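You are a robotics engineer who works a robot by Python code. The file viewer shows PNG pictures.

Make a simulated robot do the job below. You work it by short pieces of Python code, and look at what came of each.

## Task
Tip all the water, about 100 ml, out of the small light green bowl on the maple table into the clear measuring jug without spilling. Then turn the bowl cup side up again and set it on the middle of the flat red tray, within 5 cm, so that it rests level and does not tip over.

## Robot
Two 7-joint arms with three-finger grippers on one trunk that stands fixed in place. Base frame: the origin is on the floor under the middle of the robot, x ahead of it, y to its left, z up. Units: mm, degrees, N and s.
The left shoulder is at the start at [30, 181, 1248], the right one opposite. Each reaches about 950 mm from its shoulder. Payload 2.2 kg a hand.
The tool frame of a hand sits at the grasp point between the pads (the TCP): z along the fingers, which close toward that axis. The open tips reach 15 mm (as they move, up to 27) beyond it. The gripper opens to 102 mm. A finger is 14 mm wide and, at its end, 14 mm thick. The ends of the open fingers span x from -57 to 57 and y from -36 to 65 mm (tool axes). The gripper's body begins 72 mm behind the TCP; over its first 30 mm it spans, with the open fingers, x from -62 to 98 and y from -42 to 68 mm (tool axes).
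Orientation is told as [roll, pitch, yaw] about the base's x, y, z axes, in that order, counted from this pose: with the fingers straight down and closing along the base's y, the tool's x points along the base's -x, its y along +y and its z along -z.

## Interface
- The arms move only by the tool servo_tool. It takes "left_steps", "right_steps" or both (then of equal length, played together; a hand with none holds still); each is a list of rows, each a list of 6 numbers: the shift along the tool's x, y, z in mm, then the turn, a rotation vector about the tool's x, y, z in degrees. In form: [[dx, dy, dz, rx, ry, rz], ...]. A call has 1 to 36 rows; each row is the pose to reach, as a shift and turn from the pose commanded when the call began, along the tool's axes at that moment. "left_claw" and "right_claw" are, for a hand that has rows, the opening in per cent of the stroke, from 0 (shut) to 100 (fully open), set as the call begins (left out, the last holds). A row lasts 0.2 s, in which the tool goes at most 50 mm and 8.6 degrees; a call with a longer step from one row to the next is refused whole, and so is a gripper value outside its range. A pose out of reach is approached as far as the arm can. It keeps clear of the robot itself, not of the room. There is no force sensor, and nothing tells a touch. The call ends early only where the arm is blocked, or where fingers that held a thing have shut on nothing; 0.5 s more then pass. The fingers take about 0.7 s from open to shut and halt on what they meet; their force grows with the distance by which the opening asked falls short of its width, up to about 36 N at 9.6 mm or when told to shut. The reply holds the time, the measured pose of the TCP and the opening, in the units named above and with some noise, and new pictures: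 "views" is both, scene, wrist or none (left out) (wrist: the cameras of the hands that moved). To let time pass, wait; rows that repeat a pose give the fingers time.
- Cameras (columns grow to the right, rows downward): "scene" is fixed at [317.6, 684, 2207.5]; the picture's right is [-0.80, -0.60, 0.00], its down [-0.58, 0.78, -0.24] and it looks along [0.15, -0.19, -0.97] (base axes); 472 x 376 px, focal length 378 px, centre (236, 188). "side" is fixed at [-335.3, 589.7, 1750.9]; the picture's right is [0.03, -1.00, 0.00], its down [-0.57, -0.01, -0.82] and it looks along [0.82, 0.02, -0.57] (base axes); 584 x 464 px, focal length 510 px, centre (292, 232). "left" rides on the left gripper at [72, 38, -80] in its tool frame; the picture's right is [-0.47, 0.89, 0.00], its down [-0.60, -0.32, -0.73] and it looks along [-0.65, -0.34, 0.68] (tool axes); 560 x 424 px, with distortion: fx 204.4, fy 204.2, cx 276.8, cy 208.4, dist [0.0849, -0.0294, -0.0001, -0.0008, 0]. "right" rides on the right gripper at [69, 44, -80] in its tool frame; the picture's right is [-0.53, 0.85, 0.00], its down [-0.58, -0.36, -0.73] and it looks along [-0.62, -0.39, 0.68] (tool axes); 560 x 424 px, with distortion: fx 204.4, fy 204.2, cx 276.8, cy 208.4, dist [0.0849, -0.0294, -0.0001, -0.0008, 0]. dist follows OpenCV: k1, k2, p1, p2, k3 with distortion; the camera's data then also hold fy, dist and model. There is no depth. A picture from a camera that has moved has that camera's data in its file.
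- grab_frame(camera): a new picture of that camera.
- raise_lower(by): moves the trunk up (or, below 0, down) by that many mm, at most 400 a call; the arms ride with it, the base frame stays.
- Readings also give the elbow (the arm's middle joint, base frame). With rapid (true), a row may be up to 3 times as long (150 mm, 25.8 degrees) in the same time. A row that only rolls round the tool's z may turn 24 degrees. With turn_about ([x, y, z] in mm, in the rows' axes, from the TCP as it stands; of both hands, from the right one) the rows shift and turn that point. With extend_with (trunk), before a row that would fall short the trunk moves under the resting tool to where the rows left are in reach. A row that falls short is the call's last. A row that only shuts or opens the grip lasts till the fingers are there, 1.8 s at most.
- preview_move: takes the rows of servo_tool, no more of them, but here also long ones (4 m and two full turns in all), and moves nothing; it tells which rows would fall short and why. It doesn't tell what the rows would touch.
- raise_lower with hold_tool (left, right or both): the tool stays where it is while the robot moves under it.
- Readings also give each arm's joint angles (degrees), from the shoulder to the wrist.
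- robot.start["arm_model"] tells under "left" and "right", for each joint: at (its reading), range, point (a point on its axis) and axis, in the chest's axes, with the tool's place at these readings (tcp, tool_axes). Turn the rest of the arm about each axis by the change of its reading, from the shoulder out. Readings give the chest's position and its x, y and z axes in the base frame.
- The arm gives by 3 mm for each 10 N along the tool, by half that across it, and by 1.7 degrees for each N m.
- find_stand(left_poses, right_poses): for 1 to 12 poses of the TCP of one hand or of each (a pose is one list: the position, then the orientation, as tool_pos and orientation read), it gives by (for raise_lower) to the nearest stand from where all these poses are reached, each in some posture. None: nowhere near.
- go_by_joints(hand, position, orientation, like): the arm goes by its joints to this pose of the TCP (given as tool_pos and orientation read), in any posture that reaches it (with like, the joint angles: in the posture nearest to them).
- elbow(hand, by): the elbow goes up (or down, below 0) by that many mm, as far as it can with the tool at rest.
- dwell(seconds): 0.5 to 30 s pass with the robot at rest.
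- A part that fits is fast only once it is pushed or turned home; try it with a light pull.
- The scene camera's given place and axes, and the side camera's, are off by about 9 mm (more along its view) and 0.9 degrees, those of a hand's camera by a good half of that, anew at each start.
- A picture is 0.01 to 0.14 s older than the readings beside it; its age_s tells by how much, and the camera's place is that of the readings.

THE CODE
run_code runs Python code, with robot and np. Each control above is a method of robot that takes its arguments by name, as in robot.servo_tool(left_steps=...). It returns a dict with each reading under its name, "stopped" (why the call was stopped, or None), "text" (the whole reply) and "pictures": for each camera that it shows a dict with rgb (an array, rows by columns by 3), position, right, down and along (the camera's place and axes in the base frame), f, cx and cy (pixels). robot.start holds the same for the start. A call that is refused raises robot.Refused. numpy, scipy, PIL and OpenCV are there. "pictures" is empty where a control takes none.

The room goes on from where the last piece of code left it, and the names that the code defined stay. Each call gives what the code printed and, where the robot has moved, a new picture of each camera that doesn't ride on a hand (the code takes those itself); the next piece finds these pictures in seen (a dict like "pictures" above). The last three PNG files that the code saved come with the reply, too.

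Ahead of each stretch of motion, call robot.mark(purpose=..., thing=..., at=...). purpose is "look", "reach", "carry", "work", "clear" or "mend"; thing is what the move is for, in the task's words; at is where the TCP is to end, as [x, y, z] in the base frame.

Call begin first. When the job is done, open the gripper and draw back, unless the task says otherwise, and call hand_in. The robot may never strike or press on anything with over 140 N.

Request:
begin()

```text
The code runs in /workdir/runs/start0.
t: 0.0
left_tool_pos: [347.7, 410.9, 1371.0]
left_orientation: [0.0, 0.0, 0.0]
left_opening: 100.1
left_joint angles: [16.5, -12.4, 7.6, 94.7, -19.3, 84.5, -15.6]
left_elbow: [12.8, 302.8, 1600.1]
right_tool_pos: [488.3, 78.9, 1363.0]
right_orientation: [-0.1, 0.2, 0.0]
right_opening: 99.6
right_joint angles: [-38.5, 33.0, 0.9, 71.5, -15.6, 87.4, 40.9]
right_elbow: [216.0, -141.5, 1575.2]
trunk travel left (down, up): [-332.0, 208.0]
chest position: [3.5, 1.3, 1247.3]
chest axes: [[1.0, -0.0002, -0.0023], [0.0002, 1.0, -0.0015], [0.0023, 0.0015, 1.0]]
at 0 s; pictures: scene, side
```

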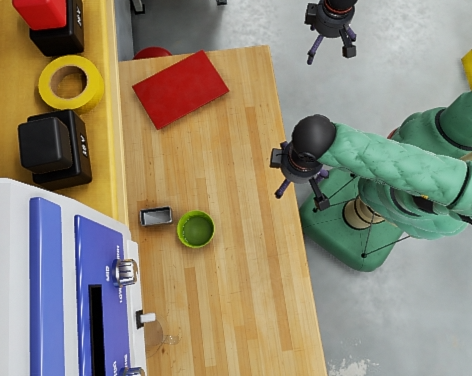

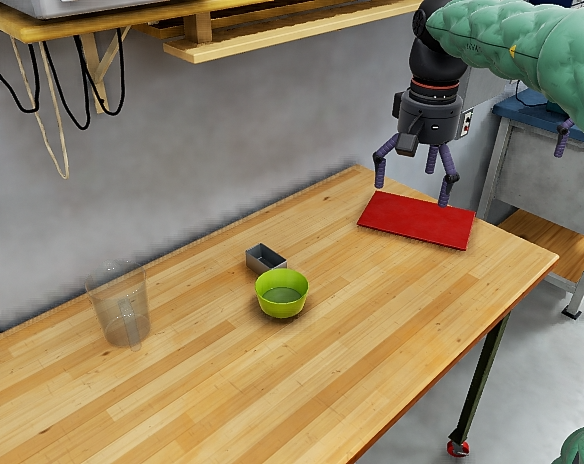

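```python
from PIL import Image
import cv2
S=robot.start
print(S.keys())
print(S['text'])
print(S['arm_model'])
for k,p in S['pictures'].items():
    print(k,{a:b for a,b in p.items() if a!='rgb'})
def save(p,name,box=None,s=2):
    im=Image.fromarray(p['rgb'] if isinstance(p,dict) else p)
    if box: im=im.crop(box)
    im=im.resize((int(im.width*s),int(im.height*s)),Image.LANCZOS); im.save(name)
save(S['pictures']['scene'],'a.png',s=3)
save(S['pictures']['side'],'b.png',s=2.5)
r=robot.grab_frame(camera='left'); print(r.keys(), r['text'])
L0=r['pictures']['left']; print({a:b for a,b in L0.items() if a!='rgb'})
save(L0,'c.png',s=2)
```

```text
dict_keys(['stopped', 'text', 't', 'left_tool_pos', 'left_orientation', 'left_opening', 'left_joint angles', 'left_elbow', 'right_tool_pos', 'right_orientation', 'right_opening', 'right_joint angles', 'right_elbow', 'trunk travel left (down, up)', 'chest position', 'chest axes', 'pictures', 'arm_model'])
t: 0.0
left_tool_pos: [347.7, 410.9, 1371.0]
left_orientation: [0.0, 0.0, 0.0]
left_opening: 100.1
left_joint angles: [16.5, -12.4, 7.6, 94.7, -19.3, 84.5, -15.6]
left_elbow: [12.8, 302.8, 1600.1]
right_tool_pos: [488.3, 78.9, 1363.0]
right_orientation: [-0.1, 0.2, 0.0]
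right_opening: 99.6
right_joint angles: [-38.5, 33.0, 0.9, 71.5, -15.6, 87.4, 40.9]
right_elbow: [216.0, -141.5, 1575.2]
trunk travel left (down, up): [-332.0, 208.0]
chest position: [3.5, 1.3, 1247.3]
chest axes: [[1.0, -0.0002, -0.0023], [0.0002, 1.0, -0.0015], [0.0023, 0.0015, 1.0]]
{'left': {'at': [16.5, -12.42, 7.56, 94.67, -19.33, 84.48, -15.61], 'range': [[-129.0, 129.0], [-84.0, 118.0], [-26.0, 95.0], [2.0, 147.0], [-164.0, 164.0], [-115.0, 115.0], [-172.0, 172.0]], 'point': [[27.5, 122.2, -155.8], [27.2, 179.4, 1.7], [-11.8, 231.1, 177.3], [8.9, 301.8, 353.6], [114.8, 344.4, 379.2], [340.2, 407.4, 357.6], [340.4, 407.6, 287.6]], 'axis': [[-0.0021, 0.3415, 0.9399], [-0.2833, 0.9012, -0.3281], [-0.2833, 0.9012, -0.3281], [-0.2833, 0.9012, -0.3281], [-0.959, -0.268, 0.0918], [-0.269, 0.9631, 0.0017], [-0.0038, -0.0028, 1.0]], 'slides': [False, False, False, False, False, False, False], 'tcp': [341.0, 408.0, 129.1], 'tool_axes': [[-1.0, 0.0, -0.0038], [0.0, 1.0, 0.0028], [0.0038, 0.0028, -1.0]]}, 'right': {'at': [-38.47, 33.04, 0.95, 71.47, -15.6, 87.36, 40.95], 'range': [[-129.0, 129.0], [-84.0, 118.0], [-26.0, 95.0], [2.0, 147.0], [-164.0, 164.0], [-115.0, 115.0], [-172.0, 172.0]], 'point': [[27.5, -125.4, -156.1], [27.2, -183.1, 1.1], [106.7, -177.5, 170.5], [213.0, -144.1, 325.7], [304.3, -78.3, 357.6], [481.6, 75.5, 347.7], [481.9, 75.7, 277.7]], 'axis': [[0.0021, 0.3443, -0.9389], [-0.6228, 0.735, 0.2681], [-0.6228, 0.735, 0.2681], [-0.6228, 0.735, 0.2681], [0.7547, 0.6548, -0.0422], [-0.6554, 0.7553, -0.0005], [0.0033, 0.0022, -1.0]], 'slides': [False, False, False, False, False, False, False], 'tcp': [482.4, 76.0, 119.2], 'tool_axes': [[-1.0, 0.0, -0.0033], [0.0, 1.0, 0.0022], [0.0033, 0.0022, -1.0]]}}
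scene {'position': array([ 317.6,  684. , 2207.5]), 'right': array([-0.8005, -0.5993,  0.    ]), 'down': array([-0.5814,  0.7765, -0.2428]), 'along': array([ 0.1455, -0.1944, -0.9701]), 'f': 378.3, 'cx': 236.0, 'cy': 188.0, 'age_s': 0.085}
right {'position': array([ 420.6,  124. , 1442.8]), 'right': array([ 0.5343,  0.8453, -0.0029]), 'down': array([ 0.5782, -0.363 ,  0.7307]), 'along': array([ 0.6166, -0.3921, -0.6827]), 'f': 204.4, 'cx': 276.8, 'cy': 208.4, 'fy': 204.2, 'dist': array([ 0.0849, -0.0294, -0.0001, -0.0008,  0.    ]), 'model': 'radial', 'age_s': 0.028}
left {'position': array([ 275.4,  451.1, 1451.3]), 'right': array([ 0.465 ,  0.8852, -0.0029]), 'down': array([ 0.6057, -0.3158,  0.7303]), 'along': array([ 0.6456, -0.3414, -0.6831]), 'f': 204.4, 'cx': 276.8, 'cy': 208.4, 'fy': 204.2, 'dist': array([ 0.0849, -0.0294, -0.0001, -0.0008,  0.    ]), 'model': 'radial', 'age_s': 0.043}
side {'position': array([-335.3,  589.7, 1750.9]), 'right': array([ 0.0262, -0.9997,  0.    ]), 'down': array([-0.5716, -0.015 , -0.8204]), 'along': array([ 0.8201,  0.0215, -0.5718]), 'f': 510.4, 'cx': 292.0, 'cy': 232.0, 'age_s': 0.086}
dict_keys(['stopped', 'text', 'taken', 'pictures']) taken
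{'position': array([ 275.4,  451.1, 1451.3]), 'right': array([ 0.465 ,  0.8852, -0.0029]), 'down': array([ 0.6057, -0.3158,  0.7303]), 'along': array([ 0.6456, -0.3414, -0.6831]), 'f': 204.4, 'cx': 276.8, 'cy': 208.4, 'fy': 204.2, 'dist': array([ 0.0849, -0.0294, -0.0001, -0.0008,  0.    ]), 'model': 'radial', 'age_s': 0.043}
at 0 s; pictures: a.png, b.png, c.png
```

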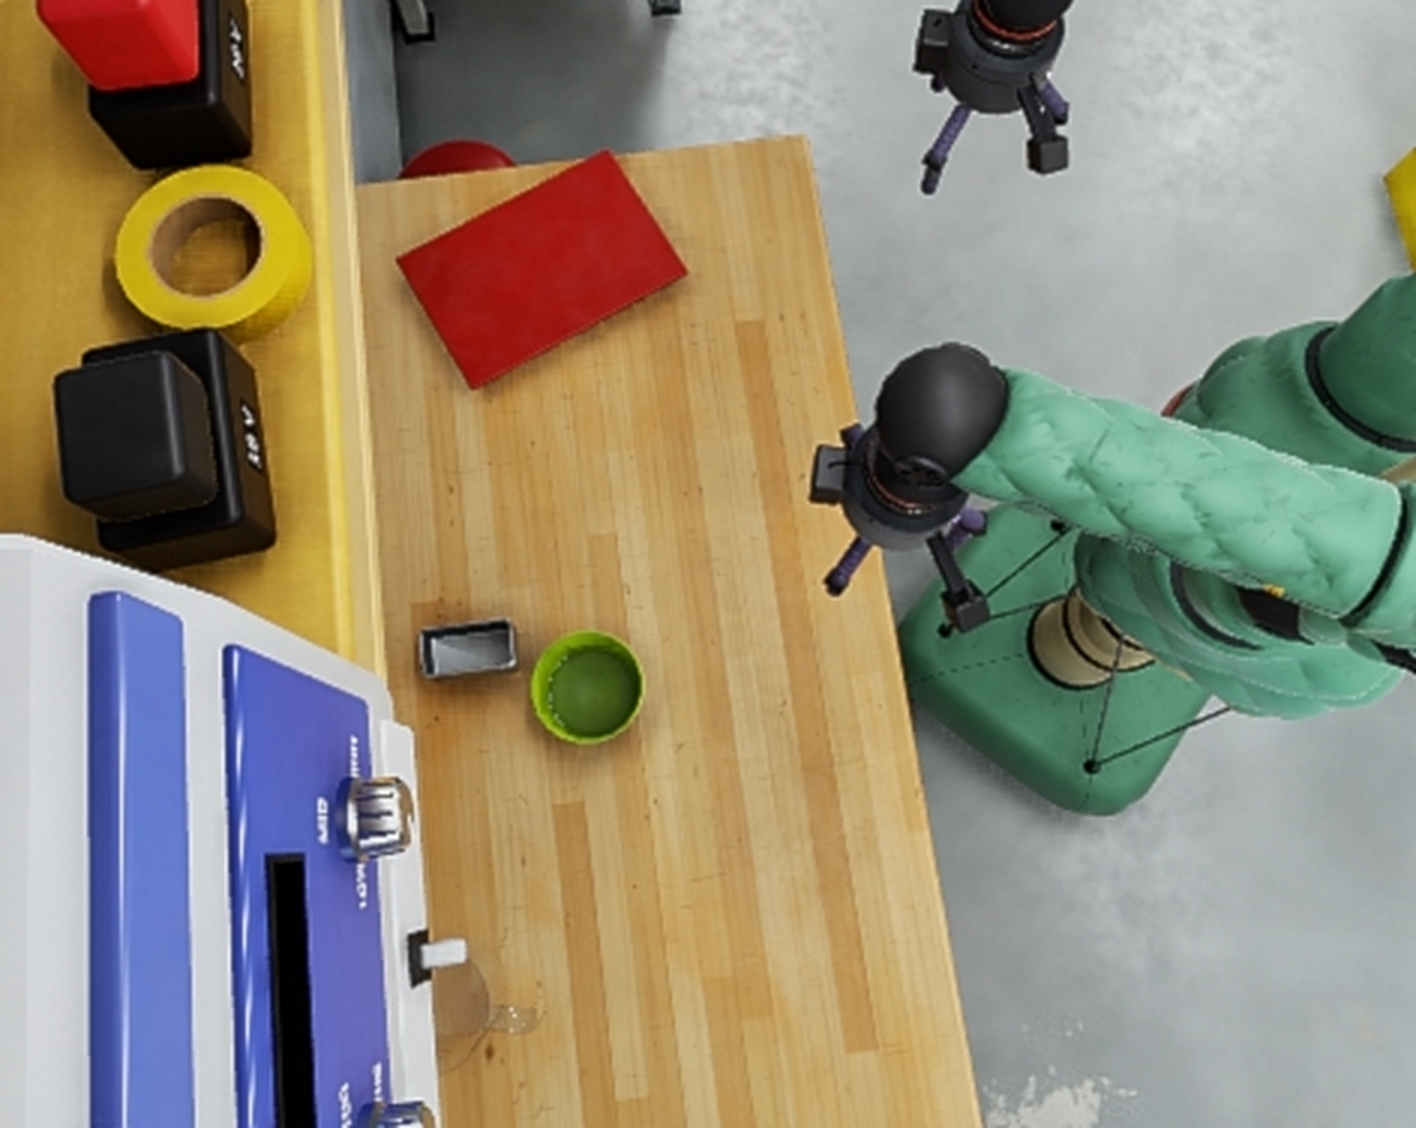

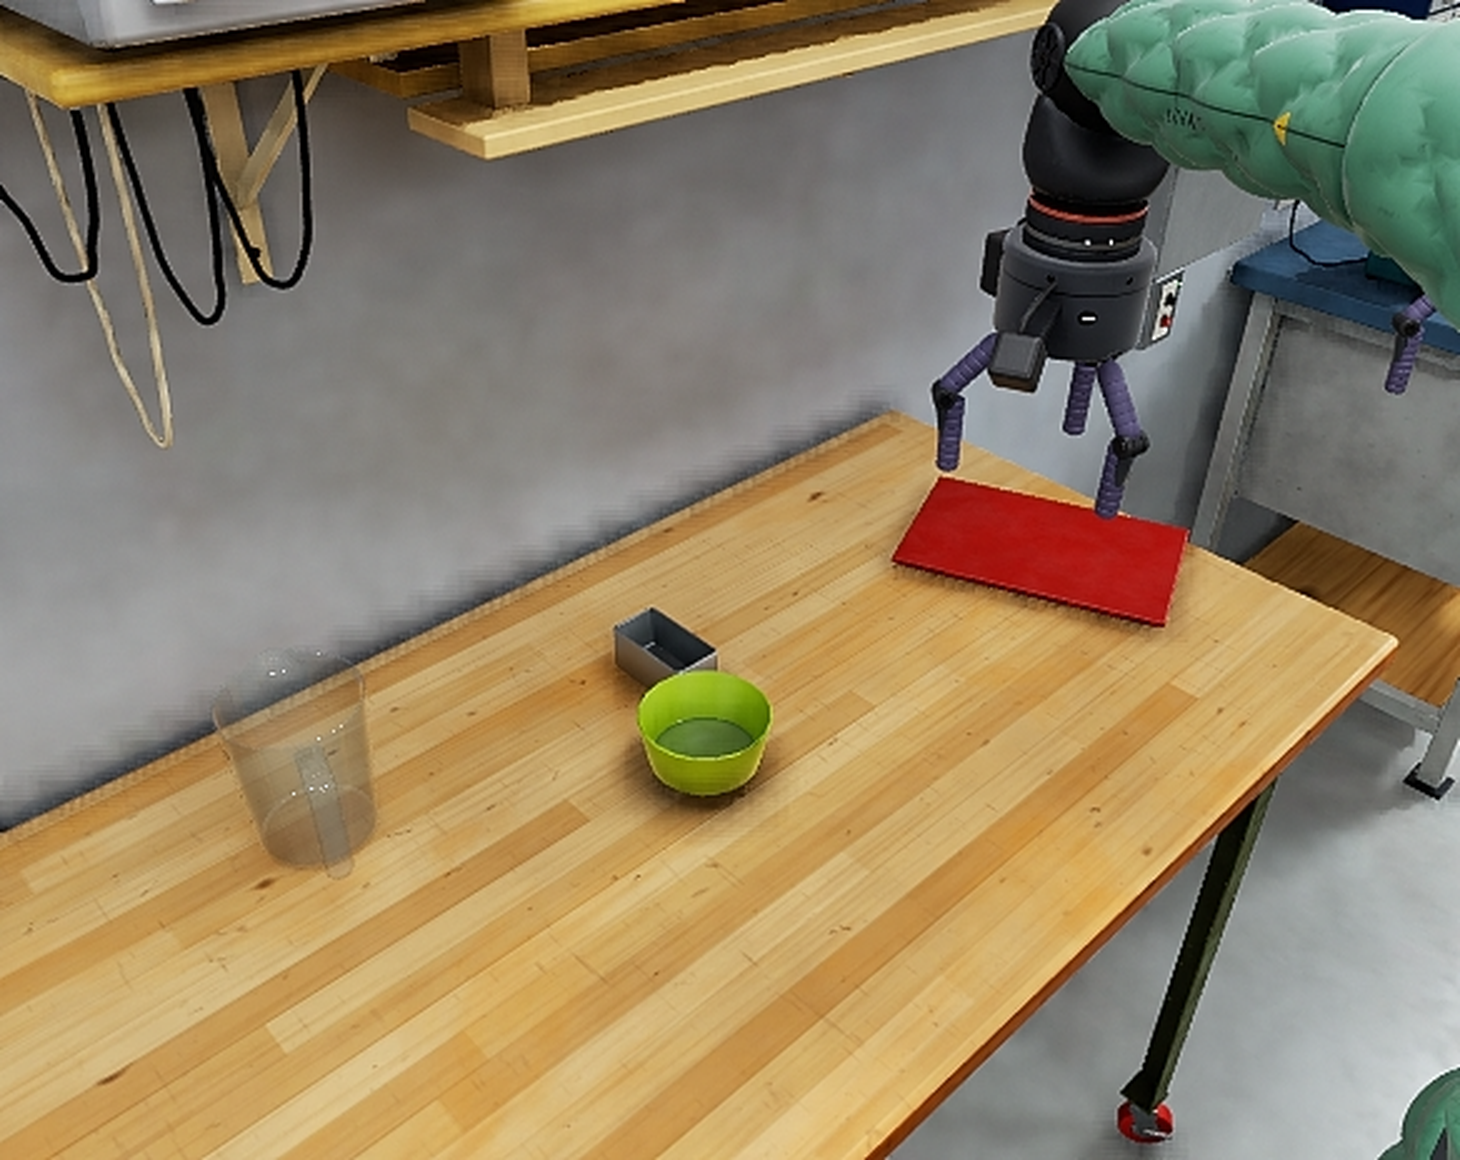

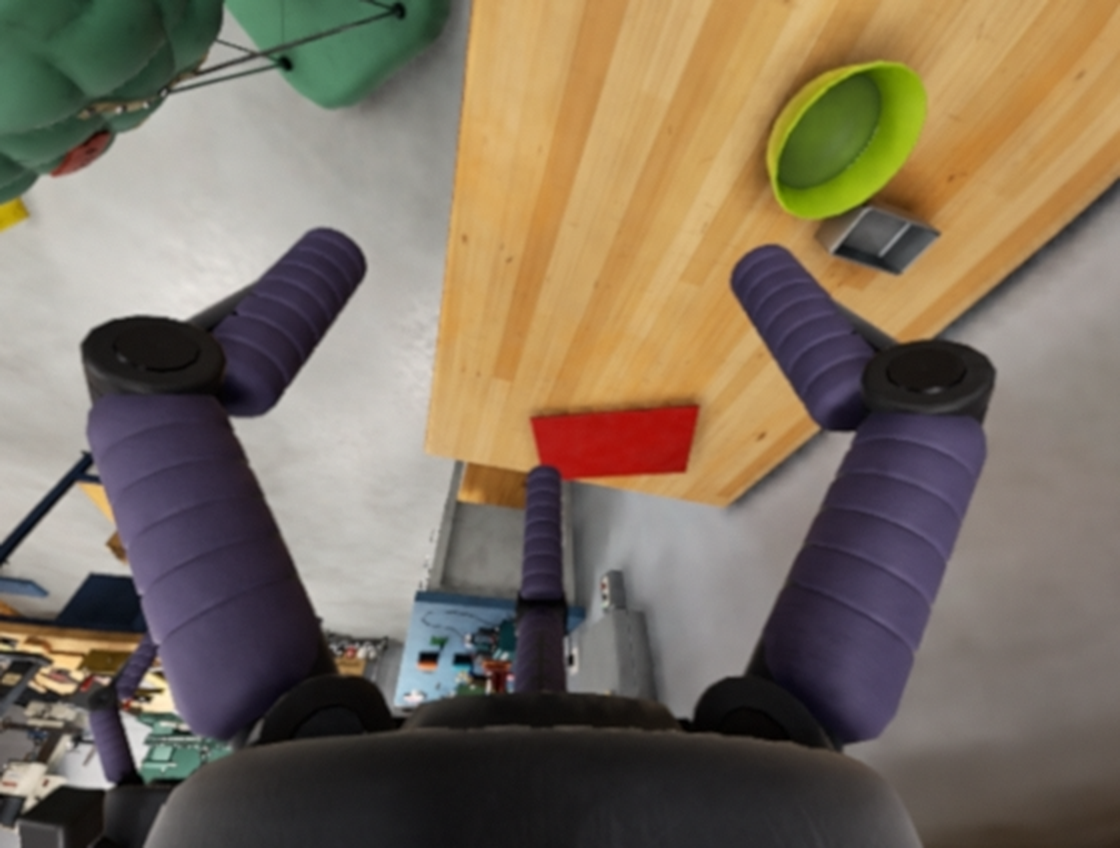

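```python
def grab(cam,n=1):
    ps=[robot.grab_frame(camera=cam)['pictures'][cam] for i in range(n)]
    p=dict(ps[-1]); p['rgb']=np.mean([q['rgb'].astype(float) for q in ps],0).round().astype(np.uint8); return p
SC=grab('scene',4); SD=grab('side',4); L0=grab('left',3); R0=grab('right',3)
def ray(p,u,v):
    if 'dist' in p:
        K=np.array([[p['f'],0,p['cx']],[0,p['fy'],p['cy']],[0,0,1]])
        x,y=cv2.undistortPointsIter(np.array([[[u,v]]],float),K,np.array(p['dist']),None,None,(3,100,1e-9))[0,0]
    else: x,y=(u-p['cx'])/p['f'],(v-p['cy'])/p['f']
    d=x*p['right']+y*p['down']+p['along']; return np.array(p['position'],float),d/np.linalg.norm(d)
def proj(p,P):
    P=np.atleast_2d(P)-p['position']
    z=P@p['along']; x=P@p['right']/z; y=P@p['down']/z
    if 'dist' in p:
        k1,k2,p1,p2,k3=p['dist']; r2=x*x+y*y; c=1+k1*r2+k2*r2*r2+k3*r2**3
        x,y=x*c+2*p1*x*y+p2*(r2+2*x*x), y*c+p1*(r2+2*y*y)+2*p2*x*y
    return np.c_[p['cx']+p['f']*x,p['cy']+p.get('fy',p['f'])*y]
def tri(*obs):
    A=np.zeros((3,3));b=np.zeros(3);rs=[ray(*o) for o in obs]
    for o,d in rs:
        M=np.eye(3)-np.outer(d,d);A+=M;b+=M@o
    X=np.linalg.solve(A,b); return X.round(1),[round(float(np.linalg.norm(np.cross(X-o,d))),1) for o,d in rs]
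def onz(p,u,v,z):
    o,d=ray(p,u,v); return o+d*(z-o[2])/d[2]
for n,a,b,c in [('tray1',(398,261),(940,476),(686,472)),('tray2',(474,387),(892,561),(698,405)),('tray3',(688,270),(1166,624),(531,417)),('table',(806,135),(1397,640),(425,453))]:
    print(n,tri((SC,a[0]/3,a[1]/3),(SD,b[0]/2.5,b[1]/2.5)),tri((SC,a[0]/3,a[1]/3),(SD,b[0]/2.5,b[1]/2.5),(L0,c[0]/2,c[1]/2)))
print('tray4',tri((SC,609/3,150/3),(SD,1189/2.5,530/2.5)))
print('bowl',tri((SC,587/3,687/3),(SD,705/2.5,715/2.5)))
save(SD,'a.png',(60,230,330,370),5)
save(SC,'b.png',(120,190,240,376),6)
save(R0,'c.png',s=2)
```

```text
tray1 (array([1033.3,  361.5,  958.8]), [5.6, 5.6]) (array([1036.3,  361.7,  950.6]), [8.0, 6.2, 7.8])
tray2 (array([858.3, 432. , 949.6]), [6.9, 6.9]) (array([858.6, 432.4, 942.4]), [9.0, 7.5, 8.4])
tray3 (array([747.7, 155.7, 949.4]), [5.2, 5.2]) (array([747.5, 155. , 942.9]), [7.2, 6.2, 7.8])
table (array([747. , -90.1, 934.5]), [7.0, 7.0]) (array([745.6, -91.2, 932.7]), [6.9, 7.7, 4.3])
tray4 (array([924.9,  85.2, 954.3]), [5.4, 5.4])
bowl (array([ 518.9,  631.2, 1010.3]), [2.9, 2.9])
at 0 s; pictures: a.png, b.png, c.png
```

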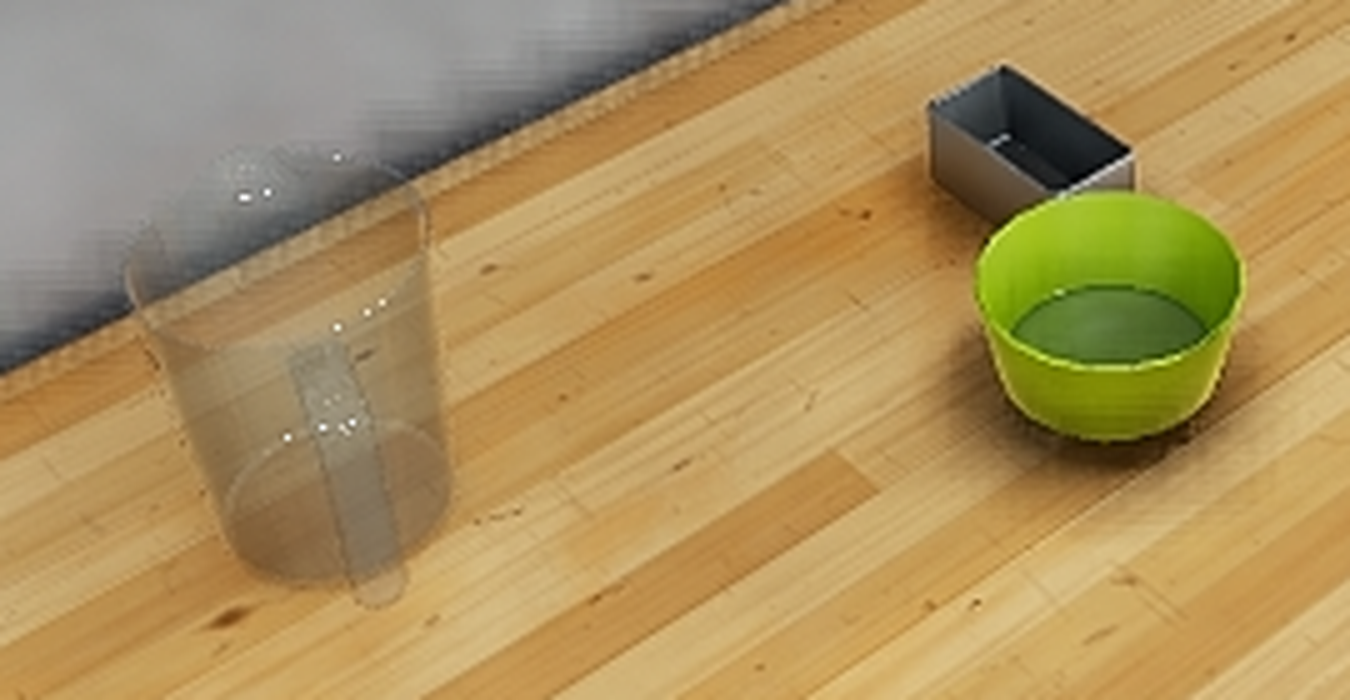

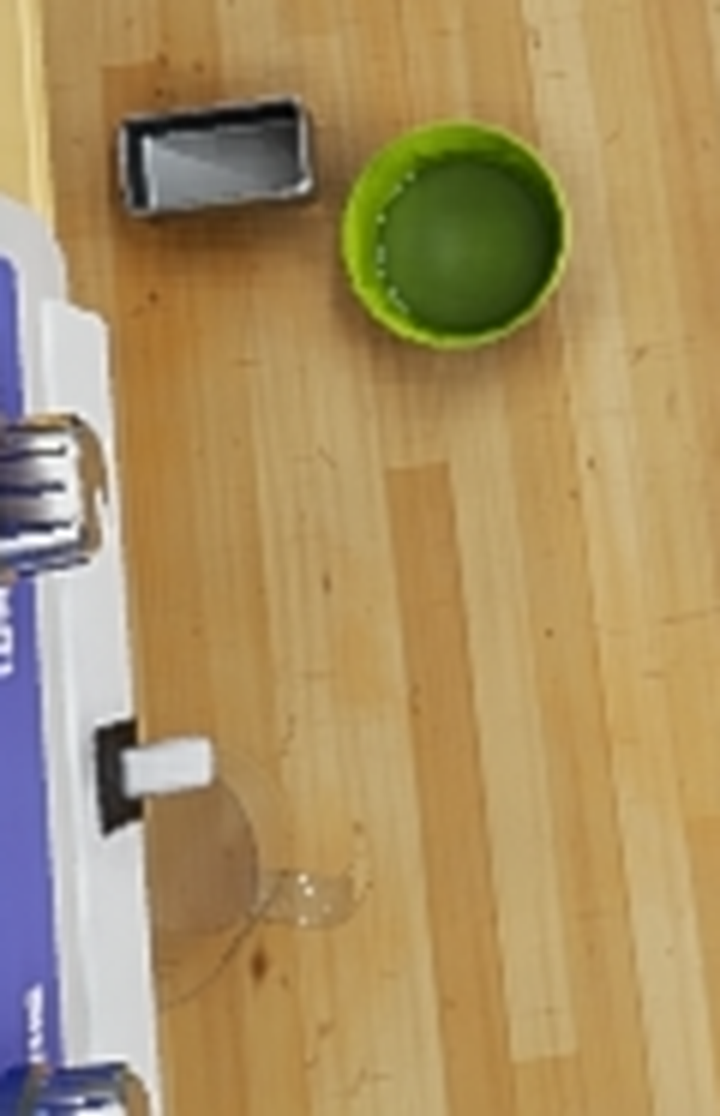

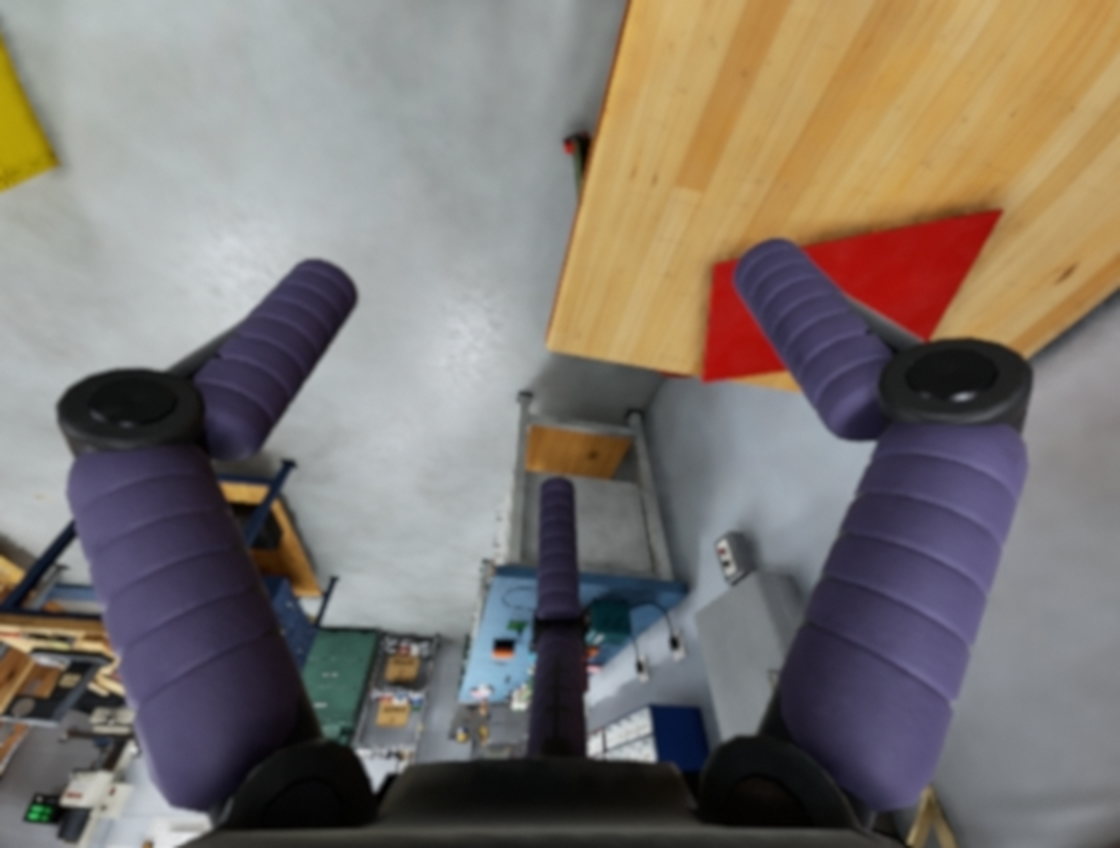

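```python
def ortho(p,z,x0=150,x1=1200,y0=-150,y1=1100,res=2.0):
    xs=np.arange(x1,x0,-res); ys=np.arange(y1,y0,-res)
    X,Y=np.meshgrid(xs,ys,indexing='ij')
    P=np.c_[X.ravel(),Y.ravel(),np.full(X.size,z)]
    uv=proj(p,P).astype(np.float32)
    Q=P-p['position']; c=(Q@p['along'])/np.linalg.norm(Q,axis=1)
    uv[c<0.5]=-10
    return cv2.remap(p['rgb'],uv[:,0].reshape(X.shape),uv[:,1].reshape(X.shape),cv2.INTER_CUBIC)
ims=[ortho(p,940) for p in (SC,SD,L0,R0)]
Image.fromarray(np.vstack([np.hstack(ims[:2]),np.hstack(ims[2:])])).save('a.png')
def crop(p,box,s):
    im=Image.fromarray(p['rgb']).crop(box); return np.array(im.resize((int(im.width*s),int(im.height*s)),Image.BICUBIC))
save(SD,'b.png',(340,100,584,280),6)
save(SC,'c.png',(110,0,370,230),5)
```

```text
at 0 s; pictures: a.png, b.png, c.png
```

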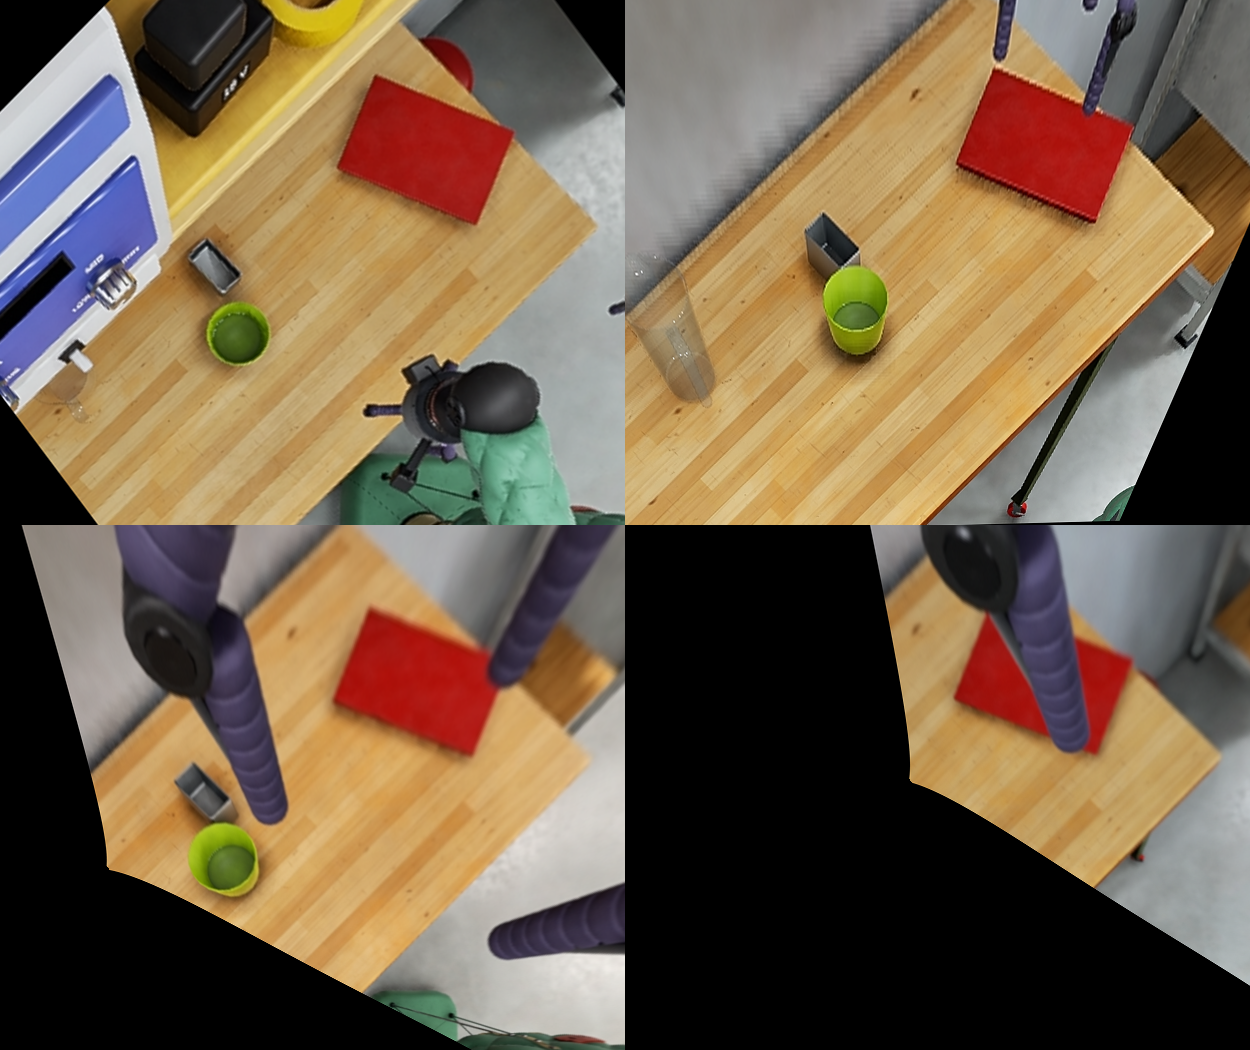

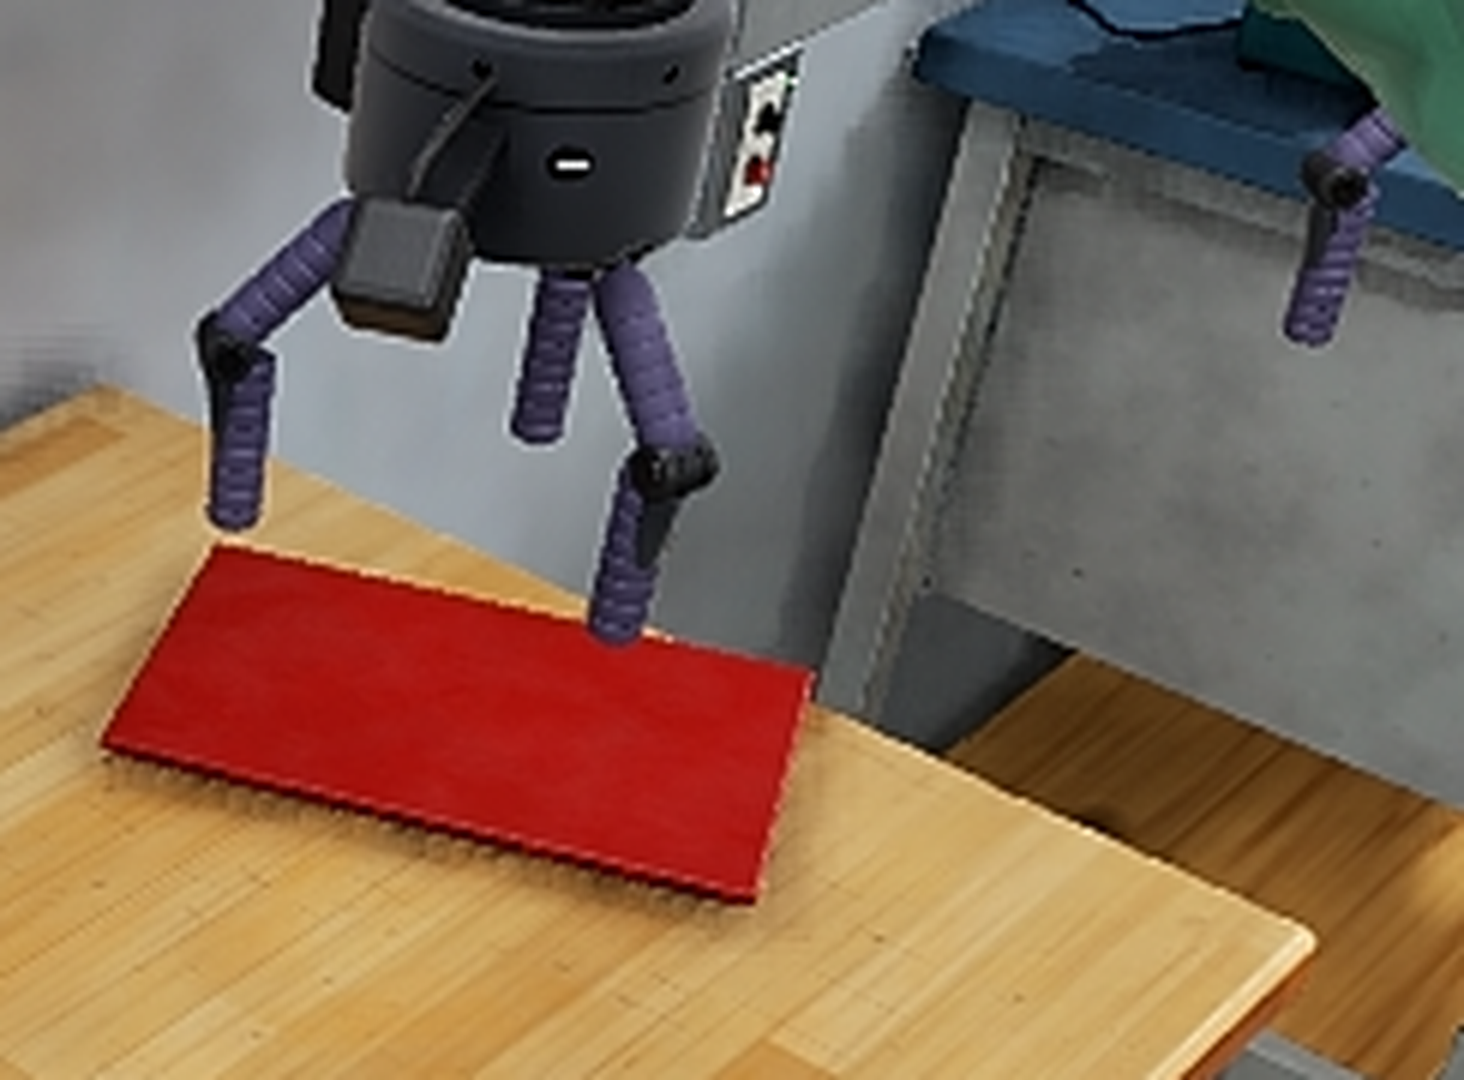

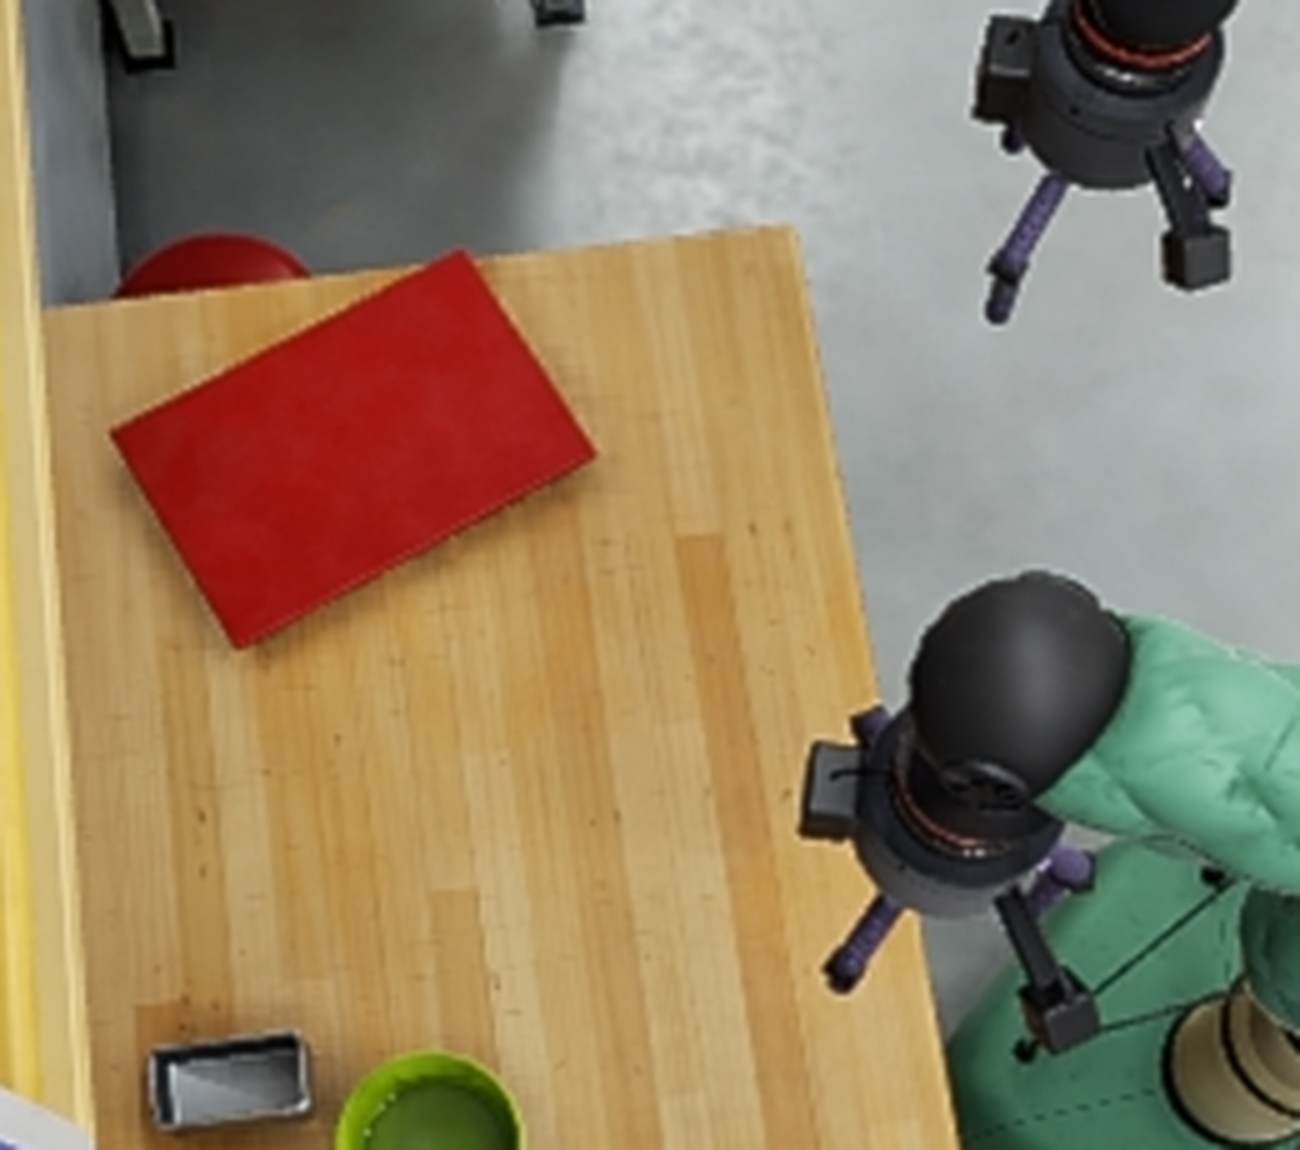

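```python
from scipy.spatial.transform import Rotation as Rot
from scipy.optimize import least_squares
from scipy import ndimage as ndi
R00=np.diag([-1.,1,-1])
def o2R(o): return Rot.from_euler('xyz',o,degrees=True).as_matrix()@R00
def R2o(R): return Rot.from_matrix(R@R00.T).as_euler('xyz',degrees=True)
def adj(p,c):
    M=np.c_[p['right'],p['down'],p['along']]
    q=dict(p); q['position']=p['position']+M@c[:3]; M2=M@Rot.from_rotvec(np.radians(c[3:6])).as_matrix()
    q['right'],q['down'],q['along']=M2.T; return q
def rays(p,uv):
    uv=np.atleast_2d(np.array(uv,float))
    if 'dist' in p:
        K=np.array([[p['f'],0,p['cx']],[0,p['fy'],p['cy']],[0,0,1]])
        xy=cv2.undistortPointsIter(uv[:,None,:].copy(),K,np.array(p['dist']),None,None,(3,50,1e-9))[:,0]
    else: xy=(uv-[p['cx'],p['cy']])/p['f']
    d=xy[:,:1]*p['right']+xy[:,1:]*p['down']+p['along']; return d/np.linalg.norm(d,axis=1)[:,None]
def onzs(p,uv,z):
    d=rays(p,uv); return p['position']+d*((z-p['position'][2])/d[:,2])[:,None]
views={'SC':(SC,0),'SD':(SD,1),'L0':(L0,2),'R0':(R0,3)}
PL=np.array(S['left_tool_pos']);RL=o2R(S['left_orientation']);PR=np.array(S['right_tool_pos']);RR=o2R(S['right_orientation'])
print('cam in tool',RL.T@(L0['position']-PL))
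F=np.array([[0,58,9.5],[-50.2,-29,9.5],[50.2,-29,9.5]])
sd=lambda u,v:(340+u/6,100+v/6); sc=lambda u,v:(110+u/5,v/5); h=lambda u,v:(u/2,v/2)
known=[('SD',sd(233,512),PL+RL@F[0],.6),('SD',sd(537,425),PL+RL@F[1],.6),('SD',sd(616,625),PL+RL@F[2],.6),('SD',sd(1309,328),PR+RR@F[0],.6),
('SC',sc(998,310),PR+RR@F[0],.6),('SC',sc(841,981),PL+RL@F[0],.7),
('L0',h(768,280),PL+RL@F[0],3),('L0',h(544,482),PL+RL@F[1],2),('L0',h(328,265),PL+RL@F[2],3),
('R0',h(773,277),PR+RR@F[0],3),('R0',h(557,492),PR+RR@F[1],2),('R0',h(320,297),PR+RR@F[2],3)]
pts={'t1':{'SC':sc(109,434),'SD':sd(219,543),'L0':h(686,472)},
't2':{'SC':sc(239,649),'SD':sd(100,739),'L0':h(698,405),'R0':h(1003,210)},
't3':{'SC':sc(597,452),'SD':sd(756,894),'L0':h(531,417),'R0':h(713,264)},
't4':{'SC':sc(465,248),'SD':sd(813,674),'R0':h(703,382)},
'c1':{'SC':sc(795,225),'SD':sd(1316,932),'L0':h(425,453),'R0':h(546,349)},
'c2':{'SD':sd(105,383),'L0':h(726,506)},
'tin1':{'SC':(120+120/6,190+120/6),'SD':(60+1002/5,230+66/5),'L0':h(898,275)},
'tin2':{'SC':(120+128/6,190+217/6),'SD':(60+928/5,230+105/5),'L0':h(940,234)},
}
pn=list(pts)
P0=np.array([tri(*[(views[k][0],*uv) for k,uv in pts[n].items()])[0] for n in pn])
matches=[]
def cams(x): return {k:adj(p,x[6*i:6*i+6]) for k,(p,i) in views.items()}
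def res(x):
    C=cams(x); zt=x[24]; P=x[25:].reshape(-1,3); r=[]
    r+=list(x[:12]/np.tile([6,6,10,.6,.6,.6],2)); r+=list(x[12:24]/np.tile([3.5,3.5,5,.4,.4,.4],2))
    for k,uv,X,s in known: r+=list((proj(C[k],X)[0]-uv)/s)
    for n,X in zip(pn,P):
        for k,uv in pts[n].items(): r+=list((proj(C[k],X)[0]-uv)/0.6)
    r+=list((P[:4,2]-P[:4,2].mean())/.5); r+=list((P[4:6,2]-zt)/2)
    for a,b,ua,ub,W in matches:
        d=(onzs(C[a],ua,zt)-onzs(C[b],ub,zt))[:,:2]; r+=list(np.einsum('nij,nj->ni',W,d).ravel())
    return np.array(r)
x=np.r_[np.zeros(24),940,P0.ravel()]
sol=least_squares(res,x,loss='soft_l1');x=sol.x
print(x[:24].reshape(4,6).round(2),x[24],x[25:].reshape(-1,3).round(1),sol.cost)
GX0,GX1,GY0,GY1,GR=0,1200,-150,1150,2.0
def prep(p,z,sg=1.2):
    im=ortho(dict(p,cx=p['cx']-.5,cy=p['cy']-.5),z,GX0,GX1,GY0,GY1,GR).astype(float)
    r,g,b=im.transpose(2,0,1)
    m=(r>120)&(r>g*1.08)&(g>b*1.15)&(g>r*.55)
    m=ndi.binary_closing(m,iterations=2); m=ndi.binary_erosion(m,iterations=6)
    l=np.log(g+b+10); f=ndi.gaussian_filter(l,sg)-ndi.gaussian_filter(l,4)
    return f,m
def match(C,a,b,z,w=20,sg=1.3):
    fa,ma=prep(C[a],z,sg);fb,mb=prep(C[b],z,sg);ua=[];ub=[];Ws=[]
    gy,gx=np.mgrid[-w:w+1,-w:w+1]
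    for i in range(w+8,fa.shape[0]-w-8,int(1.3*w)):
        for j in range(w+8,fa.shape[1]-w-8,int(1.3*w)):
            sl=np.s_[i-w:i+w+1,j-w:j+w+1]
            if not(ma[sl].all() and mb[sl].all()): continue
            A=fa[sl];A=(A-A.mean())/A.std();d=np.zeros(2);Ga=np.array(np.gradient(A)).reshape(2,-1)
            for it in range(15):
                B=ndi.map_coordinates(fb,[i+gy+d[0],j+gx+d[1]],order=1);B=(B-B.mean())/B.std()
                Gb=np.array(np.gradient(B)).reshape(2,-1);G=(Ga+Gb)/2;H=G@G.T
                d+=np.linalg.solve(H,G@(A-B).ravel())
                if abs(d).max()>6:break
            cc=(A*B).mean()
            if cc<.7 or abs(d).max()>6: continue
            Hc=(Ga@Gb.T+Gb@Ga.T)/2; e,V=np.linalg.eigh(Hc); e=np.clip(e,1e-3,None)
            sig=np.sqrt(2*(1-cc)*40/e)*GR+.3
            X=np.array([GX1-i*GR,GY1-j*GR,z]);Xb=X-np.r_[d*GR,0]
            ua.append(proj(C[a],X)[0]);ub.append(proj(C[b],Xb)[0]);Ws.append((V/sig).T)
    return a,b,np.array(ua),np.array(ub),np.array(Ws)
for it in range(2):
    C=cams(x)
    matches=[match(C,a,b,x[24]) for a,b in [('SC','SD'),('SC','L0'),('SD','L0'),('SC','R0')]]
    print([len(m[2]) for m in matches]); matches=[m for m in matches if len(m[2])]
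    sol=least_squares(res,x,loss='soft_l1');x=sol.x
print(x[:24].reshape(4,6).round(2),x[24],x[25:].reshape(-1,3).round(1),sol.cost,len(sol.fun))
print(np.sqrt(np.diag(np.linalg.inv(sol.jac.T@sol.jac))).round(2)[:28]); print(sol.fun[24:48].round(1))
C=cams(x)
```

```text
cam in tool [ 72.3  40.2 -80.3]
[[ 5.98  0.92  3.42 -0.11  0.08 -0.36]
 [ 1.56 -0.24 -5.33 -0.38  0.32 -0.82]
 [ 0.54  4.16  2.54 -0.28 -0.35  0.15]
 [-0.27 -0.23  5.45 -0.02 -0.15  0.22]] 942.9945717709439 [[1029.1  356.9  953.8]
 [ 845.3  429.5  953.8]
 [ 736.4  153.9  953.8]
 [ 918.5   81.6  953.9]
 [ 738.   -92.7  942.9]
 [1222.4  399.8  943.1]
 [ 698.9  686.9  982.2]
 [ 662.   721.6  984.2]] 10.84491481577178
[81, 34, 48, 14]
[81, 34, 48, 14]
[[ 8.22  1.69  3.39 -0.09 -0.01 -0.52]
 [ 2.37  1.36 -4.74 -0.21  0.24 -0.61]
 [ 0.05  5.23  1.9  -0.08 -0.24  0.3 ]
 [-0.3   0.12  5.13  0.1  -0.15  0.38]] 942.2135757591913 [[1029.4  358.3  954.4]
 [ 845.9  430.4  954.3]
 [ 736.5  155.2  954.3]
 [ 918.8   82.8  954.4]
 [ 738.5  -91.8  941.9]
 [1226.9  400.3  942.3]
 [ 696.5  687.4  986.4]
 [ 659.8  721.9  988.5]] 38.198982252057995 460
[3.21 2.17 3.13 0.11 0.16 0.15 1.85 1.05 3.1  0.06 0.13 0.09 0.72 0.67
 1.23 0.08 0.12 0.12 0.9  1.   1.37 0.19 0.18 0.12 1.96 4.15 2.42 2.52]
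[ 0.1 -0.1 -0.1  0.4 -0.  -0.4  0.6 -1.1  0.1  0.1  0.2  0.  -0.9 -0.3
  0.3 -0.5  1.2 -0.2 -0.5 -0.3  0.1  0.6  0.3 -0.3]
at 0 s; pictures: none, as the robot has not moved
```

```python
from scipy.spatial import ConvexHull
def green_outline(p,s=4):
    im=cv2.resize(p['rgb'],None,fx=s,fy=s,interpolation=cv2.INTER_CUBIC).astype(float)
    r,g,b=im.transpose(2,0,1)
    m=((g>r*0.97)&(g>b*1.45)&(g>35)&(r>b*1.1)).astype(np.uint8)
    m=cv2.morphologyEx(m,cv2.MORPH_OPEN,np.ones((5,5)))
    cs,_=cv2.findContours(m,cv2.RETR_EXTERNAL,cv2.CHAIN_APPROX_NONE)
    c=max(cs,key=cv2.contourArea); return (c[:,0,:]+.5)/s
ang=np.linspace(0,2*np.pi,90,endpoint=False); U=np.c_[np.cos(ang),np.sin(ang)]
def circ(c,r,z): return np.c_[c[0]+r*U[:,0],c[1]+r*U[:,1],np.full(len(U),z)]
outl={k:green_outline(C[k]) for k in ['SC','SD','L0']}
def rb(q):
    P=np.vstack([circ(q[:2],q[2],q[3]),circ(q[:2],q[4],q[5])]);r=[]
    for k,o in outl.items(): r+=list((proj(C[k],P)@U.T).max(0)-(o@U.T).max(0))
    return np.array(r)
sb=least_squares(rb,[510,630,59,1005,45,945],loss='soft_l1',f_scale=.5);qb=sb.x;print(qb.round(1),np.std(sb.fun))
def overlay(p,curves,box,s,col=(255,0,255)):
    im=crop(p,box,s).copy()
    for P in curves:
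        for u,v in (proj(p,P)-box[:2])*s:
            if abs(u)<1e4 and abs(v)<1e4: cv2.circle(im,(int(u),int(v)),1,col,-1)
    return im
cv=[circ(qb[:2],qb[2],qb[3]),circ(qb[:2],qb[4],qb[5])]
Image.fromarray(np.hstack([overlay(C['SC'],cv,(160,195,230,265),8),overlay(C['SD'],cv,(247,258,317,328),8),overlay(C['L0'],cv,(368,14,480,126),5)])).save('a.png')
SD8=grab('side',10); SC8=grab('scene',10)
def enh(im,k=2.2):
    im=im.astype(float); b=cv2.GaussianBlur(im,(0,0),25); return np.clip(b+(im-b)*k,0,255).astype(np.uint8)
Image.fromarray(enh(crop(SD8,(70,245,170,360),9))).save('b.png')
Image.fromarray(enh(crop(SC8,(125,300,195,370),12))).save('c.png')
```

```text
[ 508.9  625.7   59.5 1011.7   36.4  950.2] 0.5378376734152254
at 0 s; pictures: a.png, b.png, c.png
```

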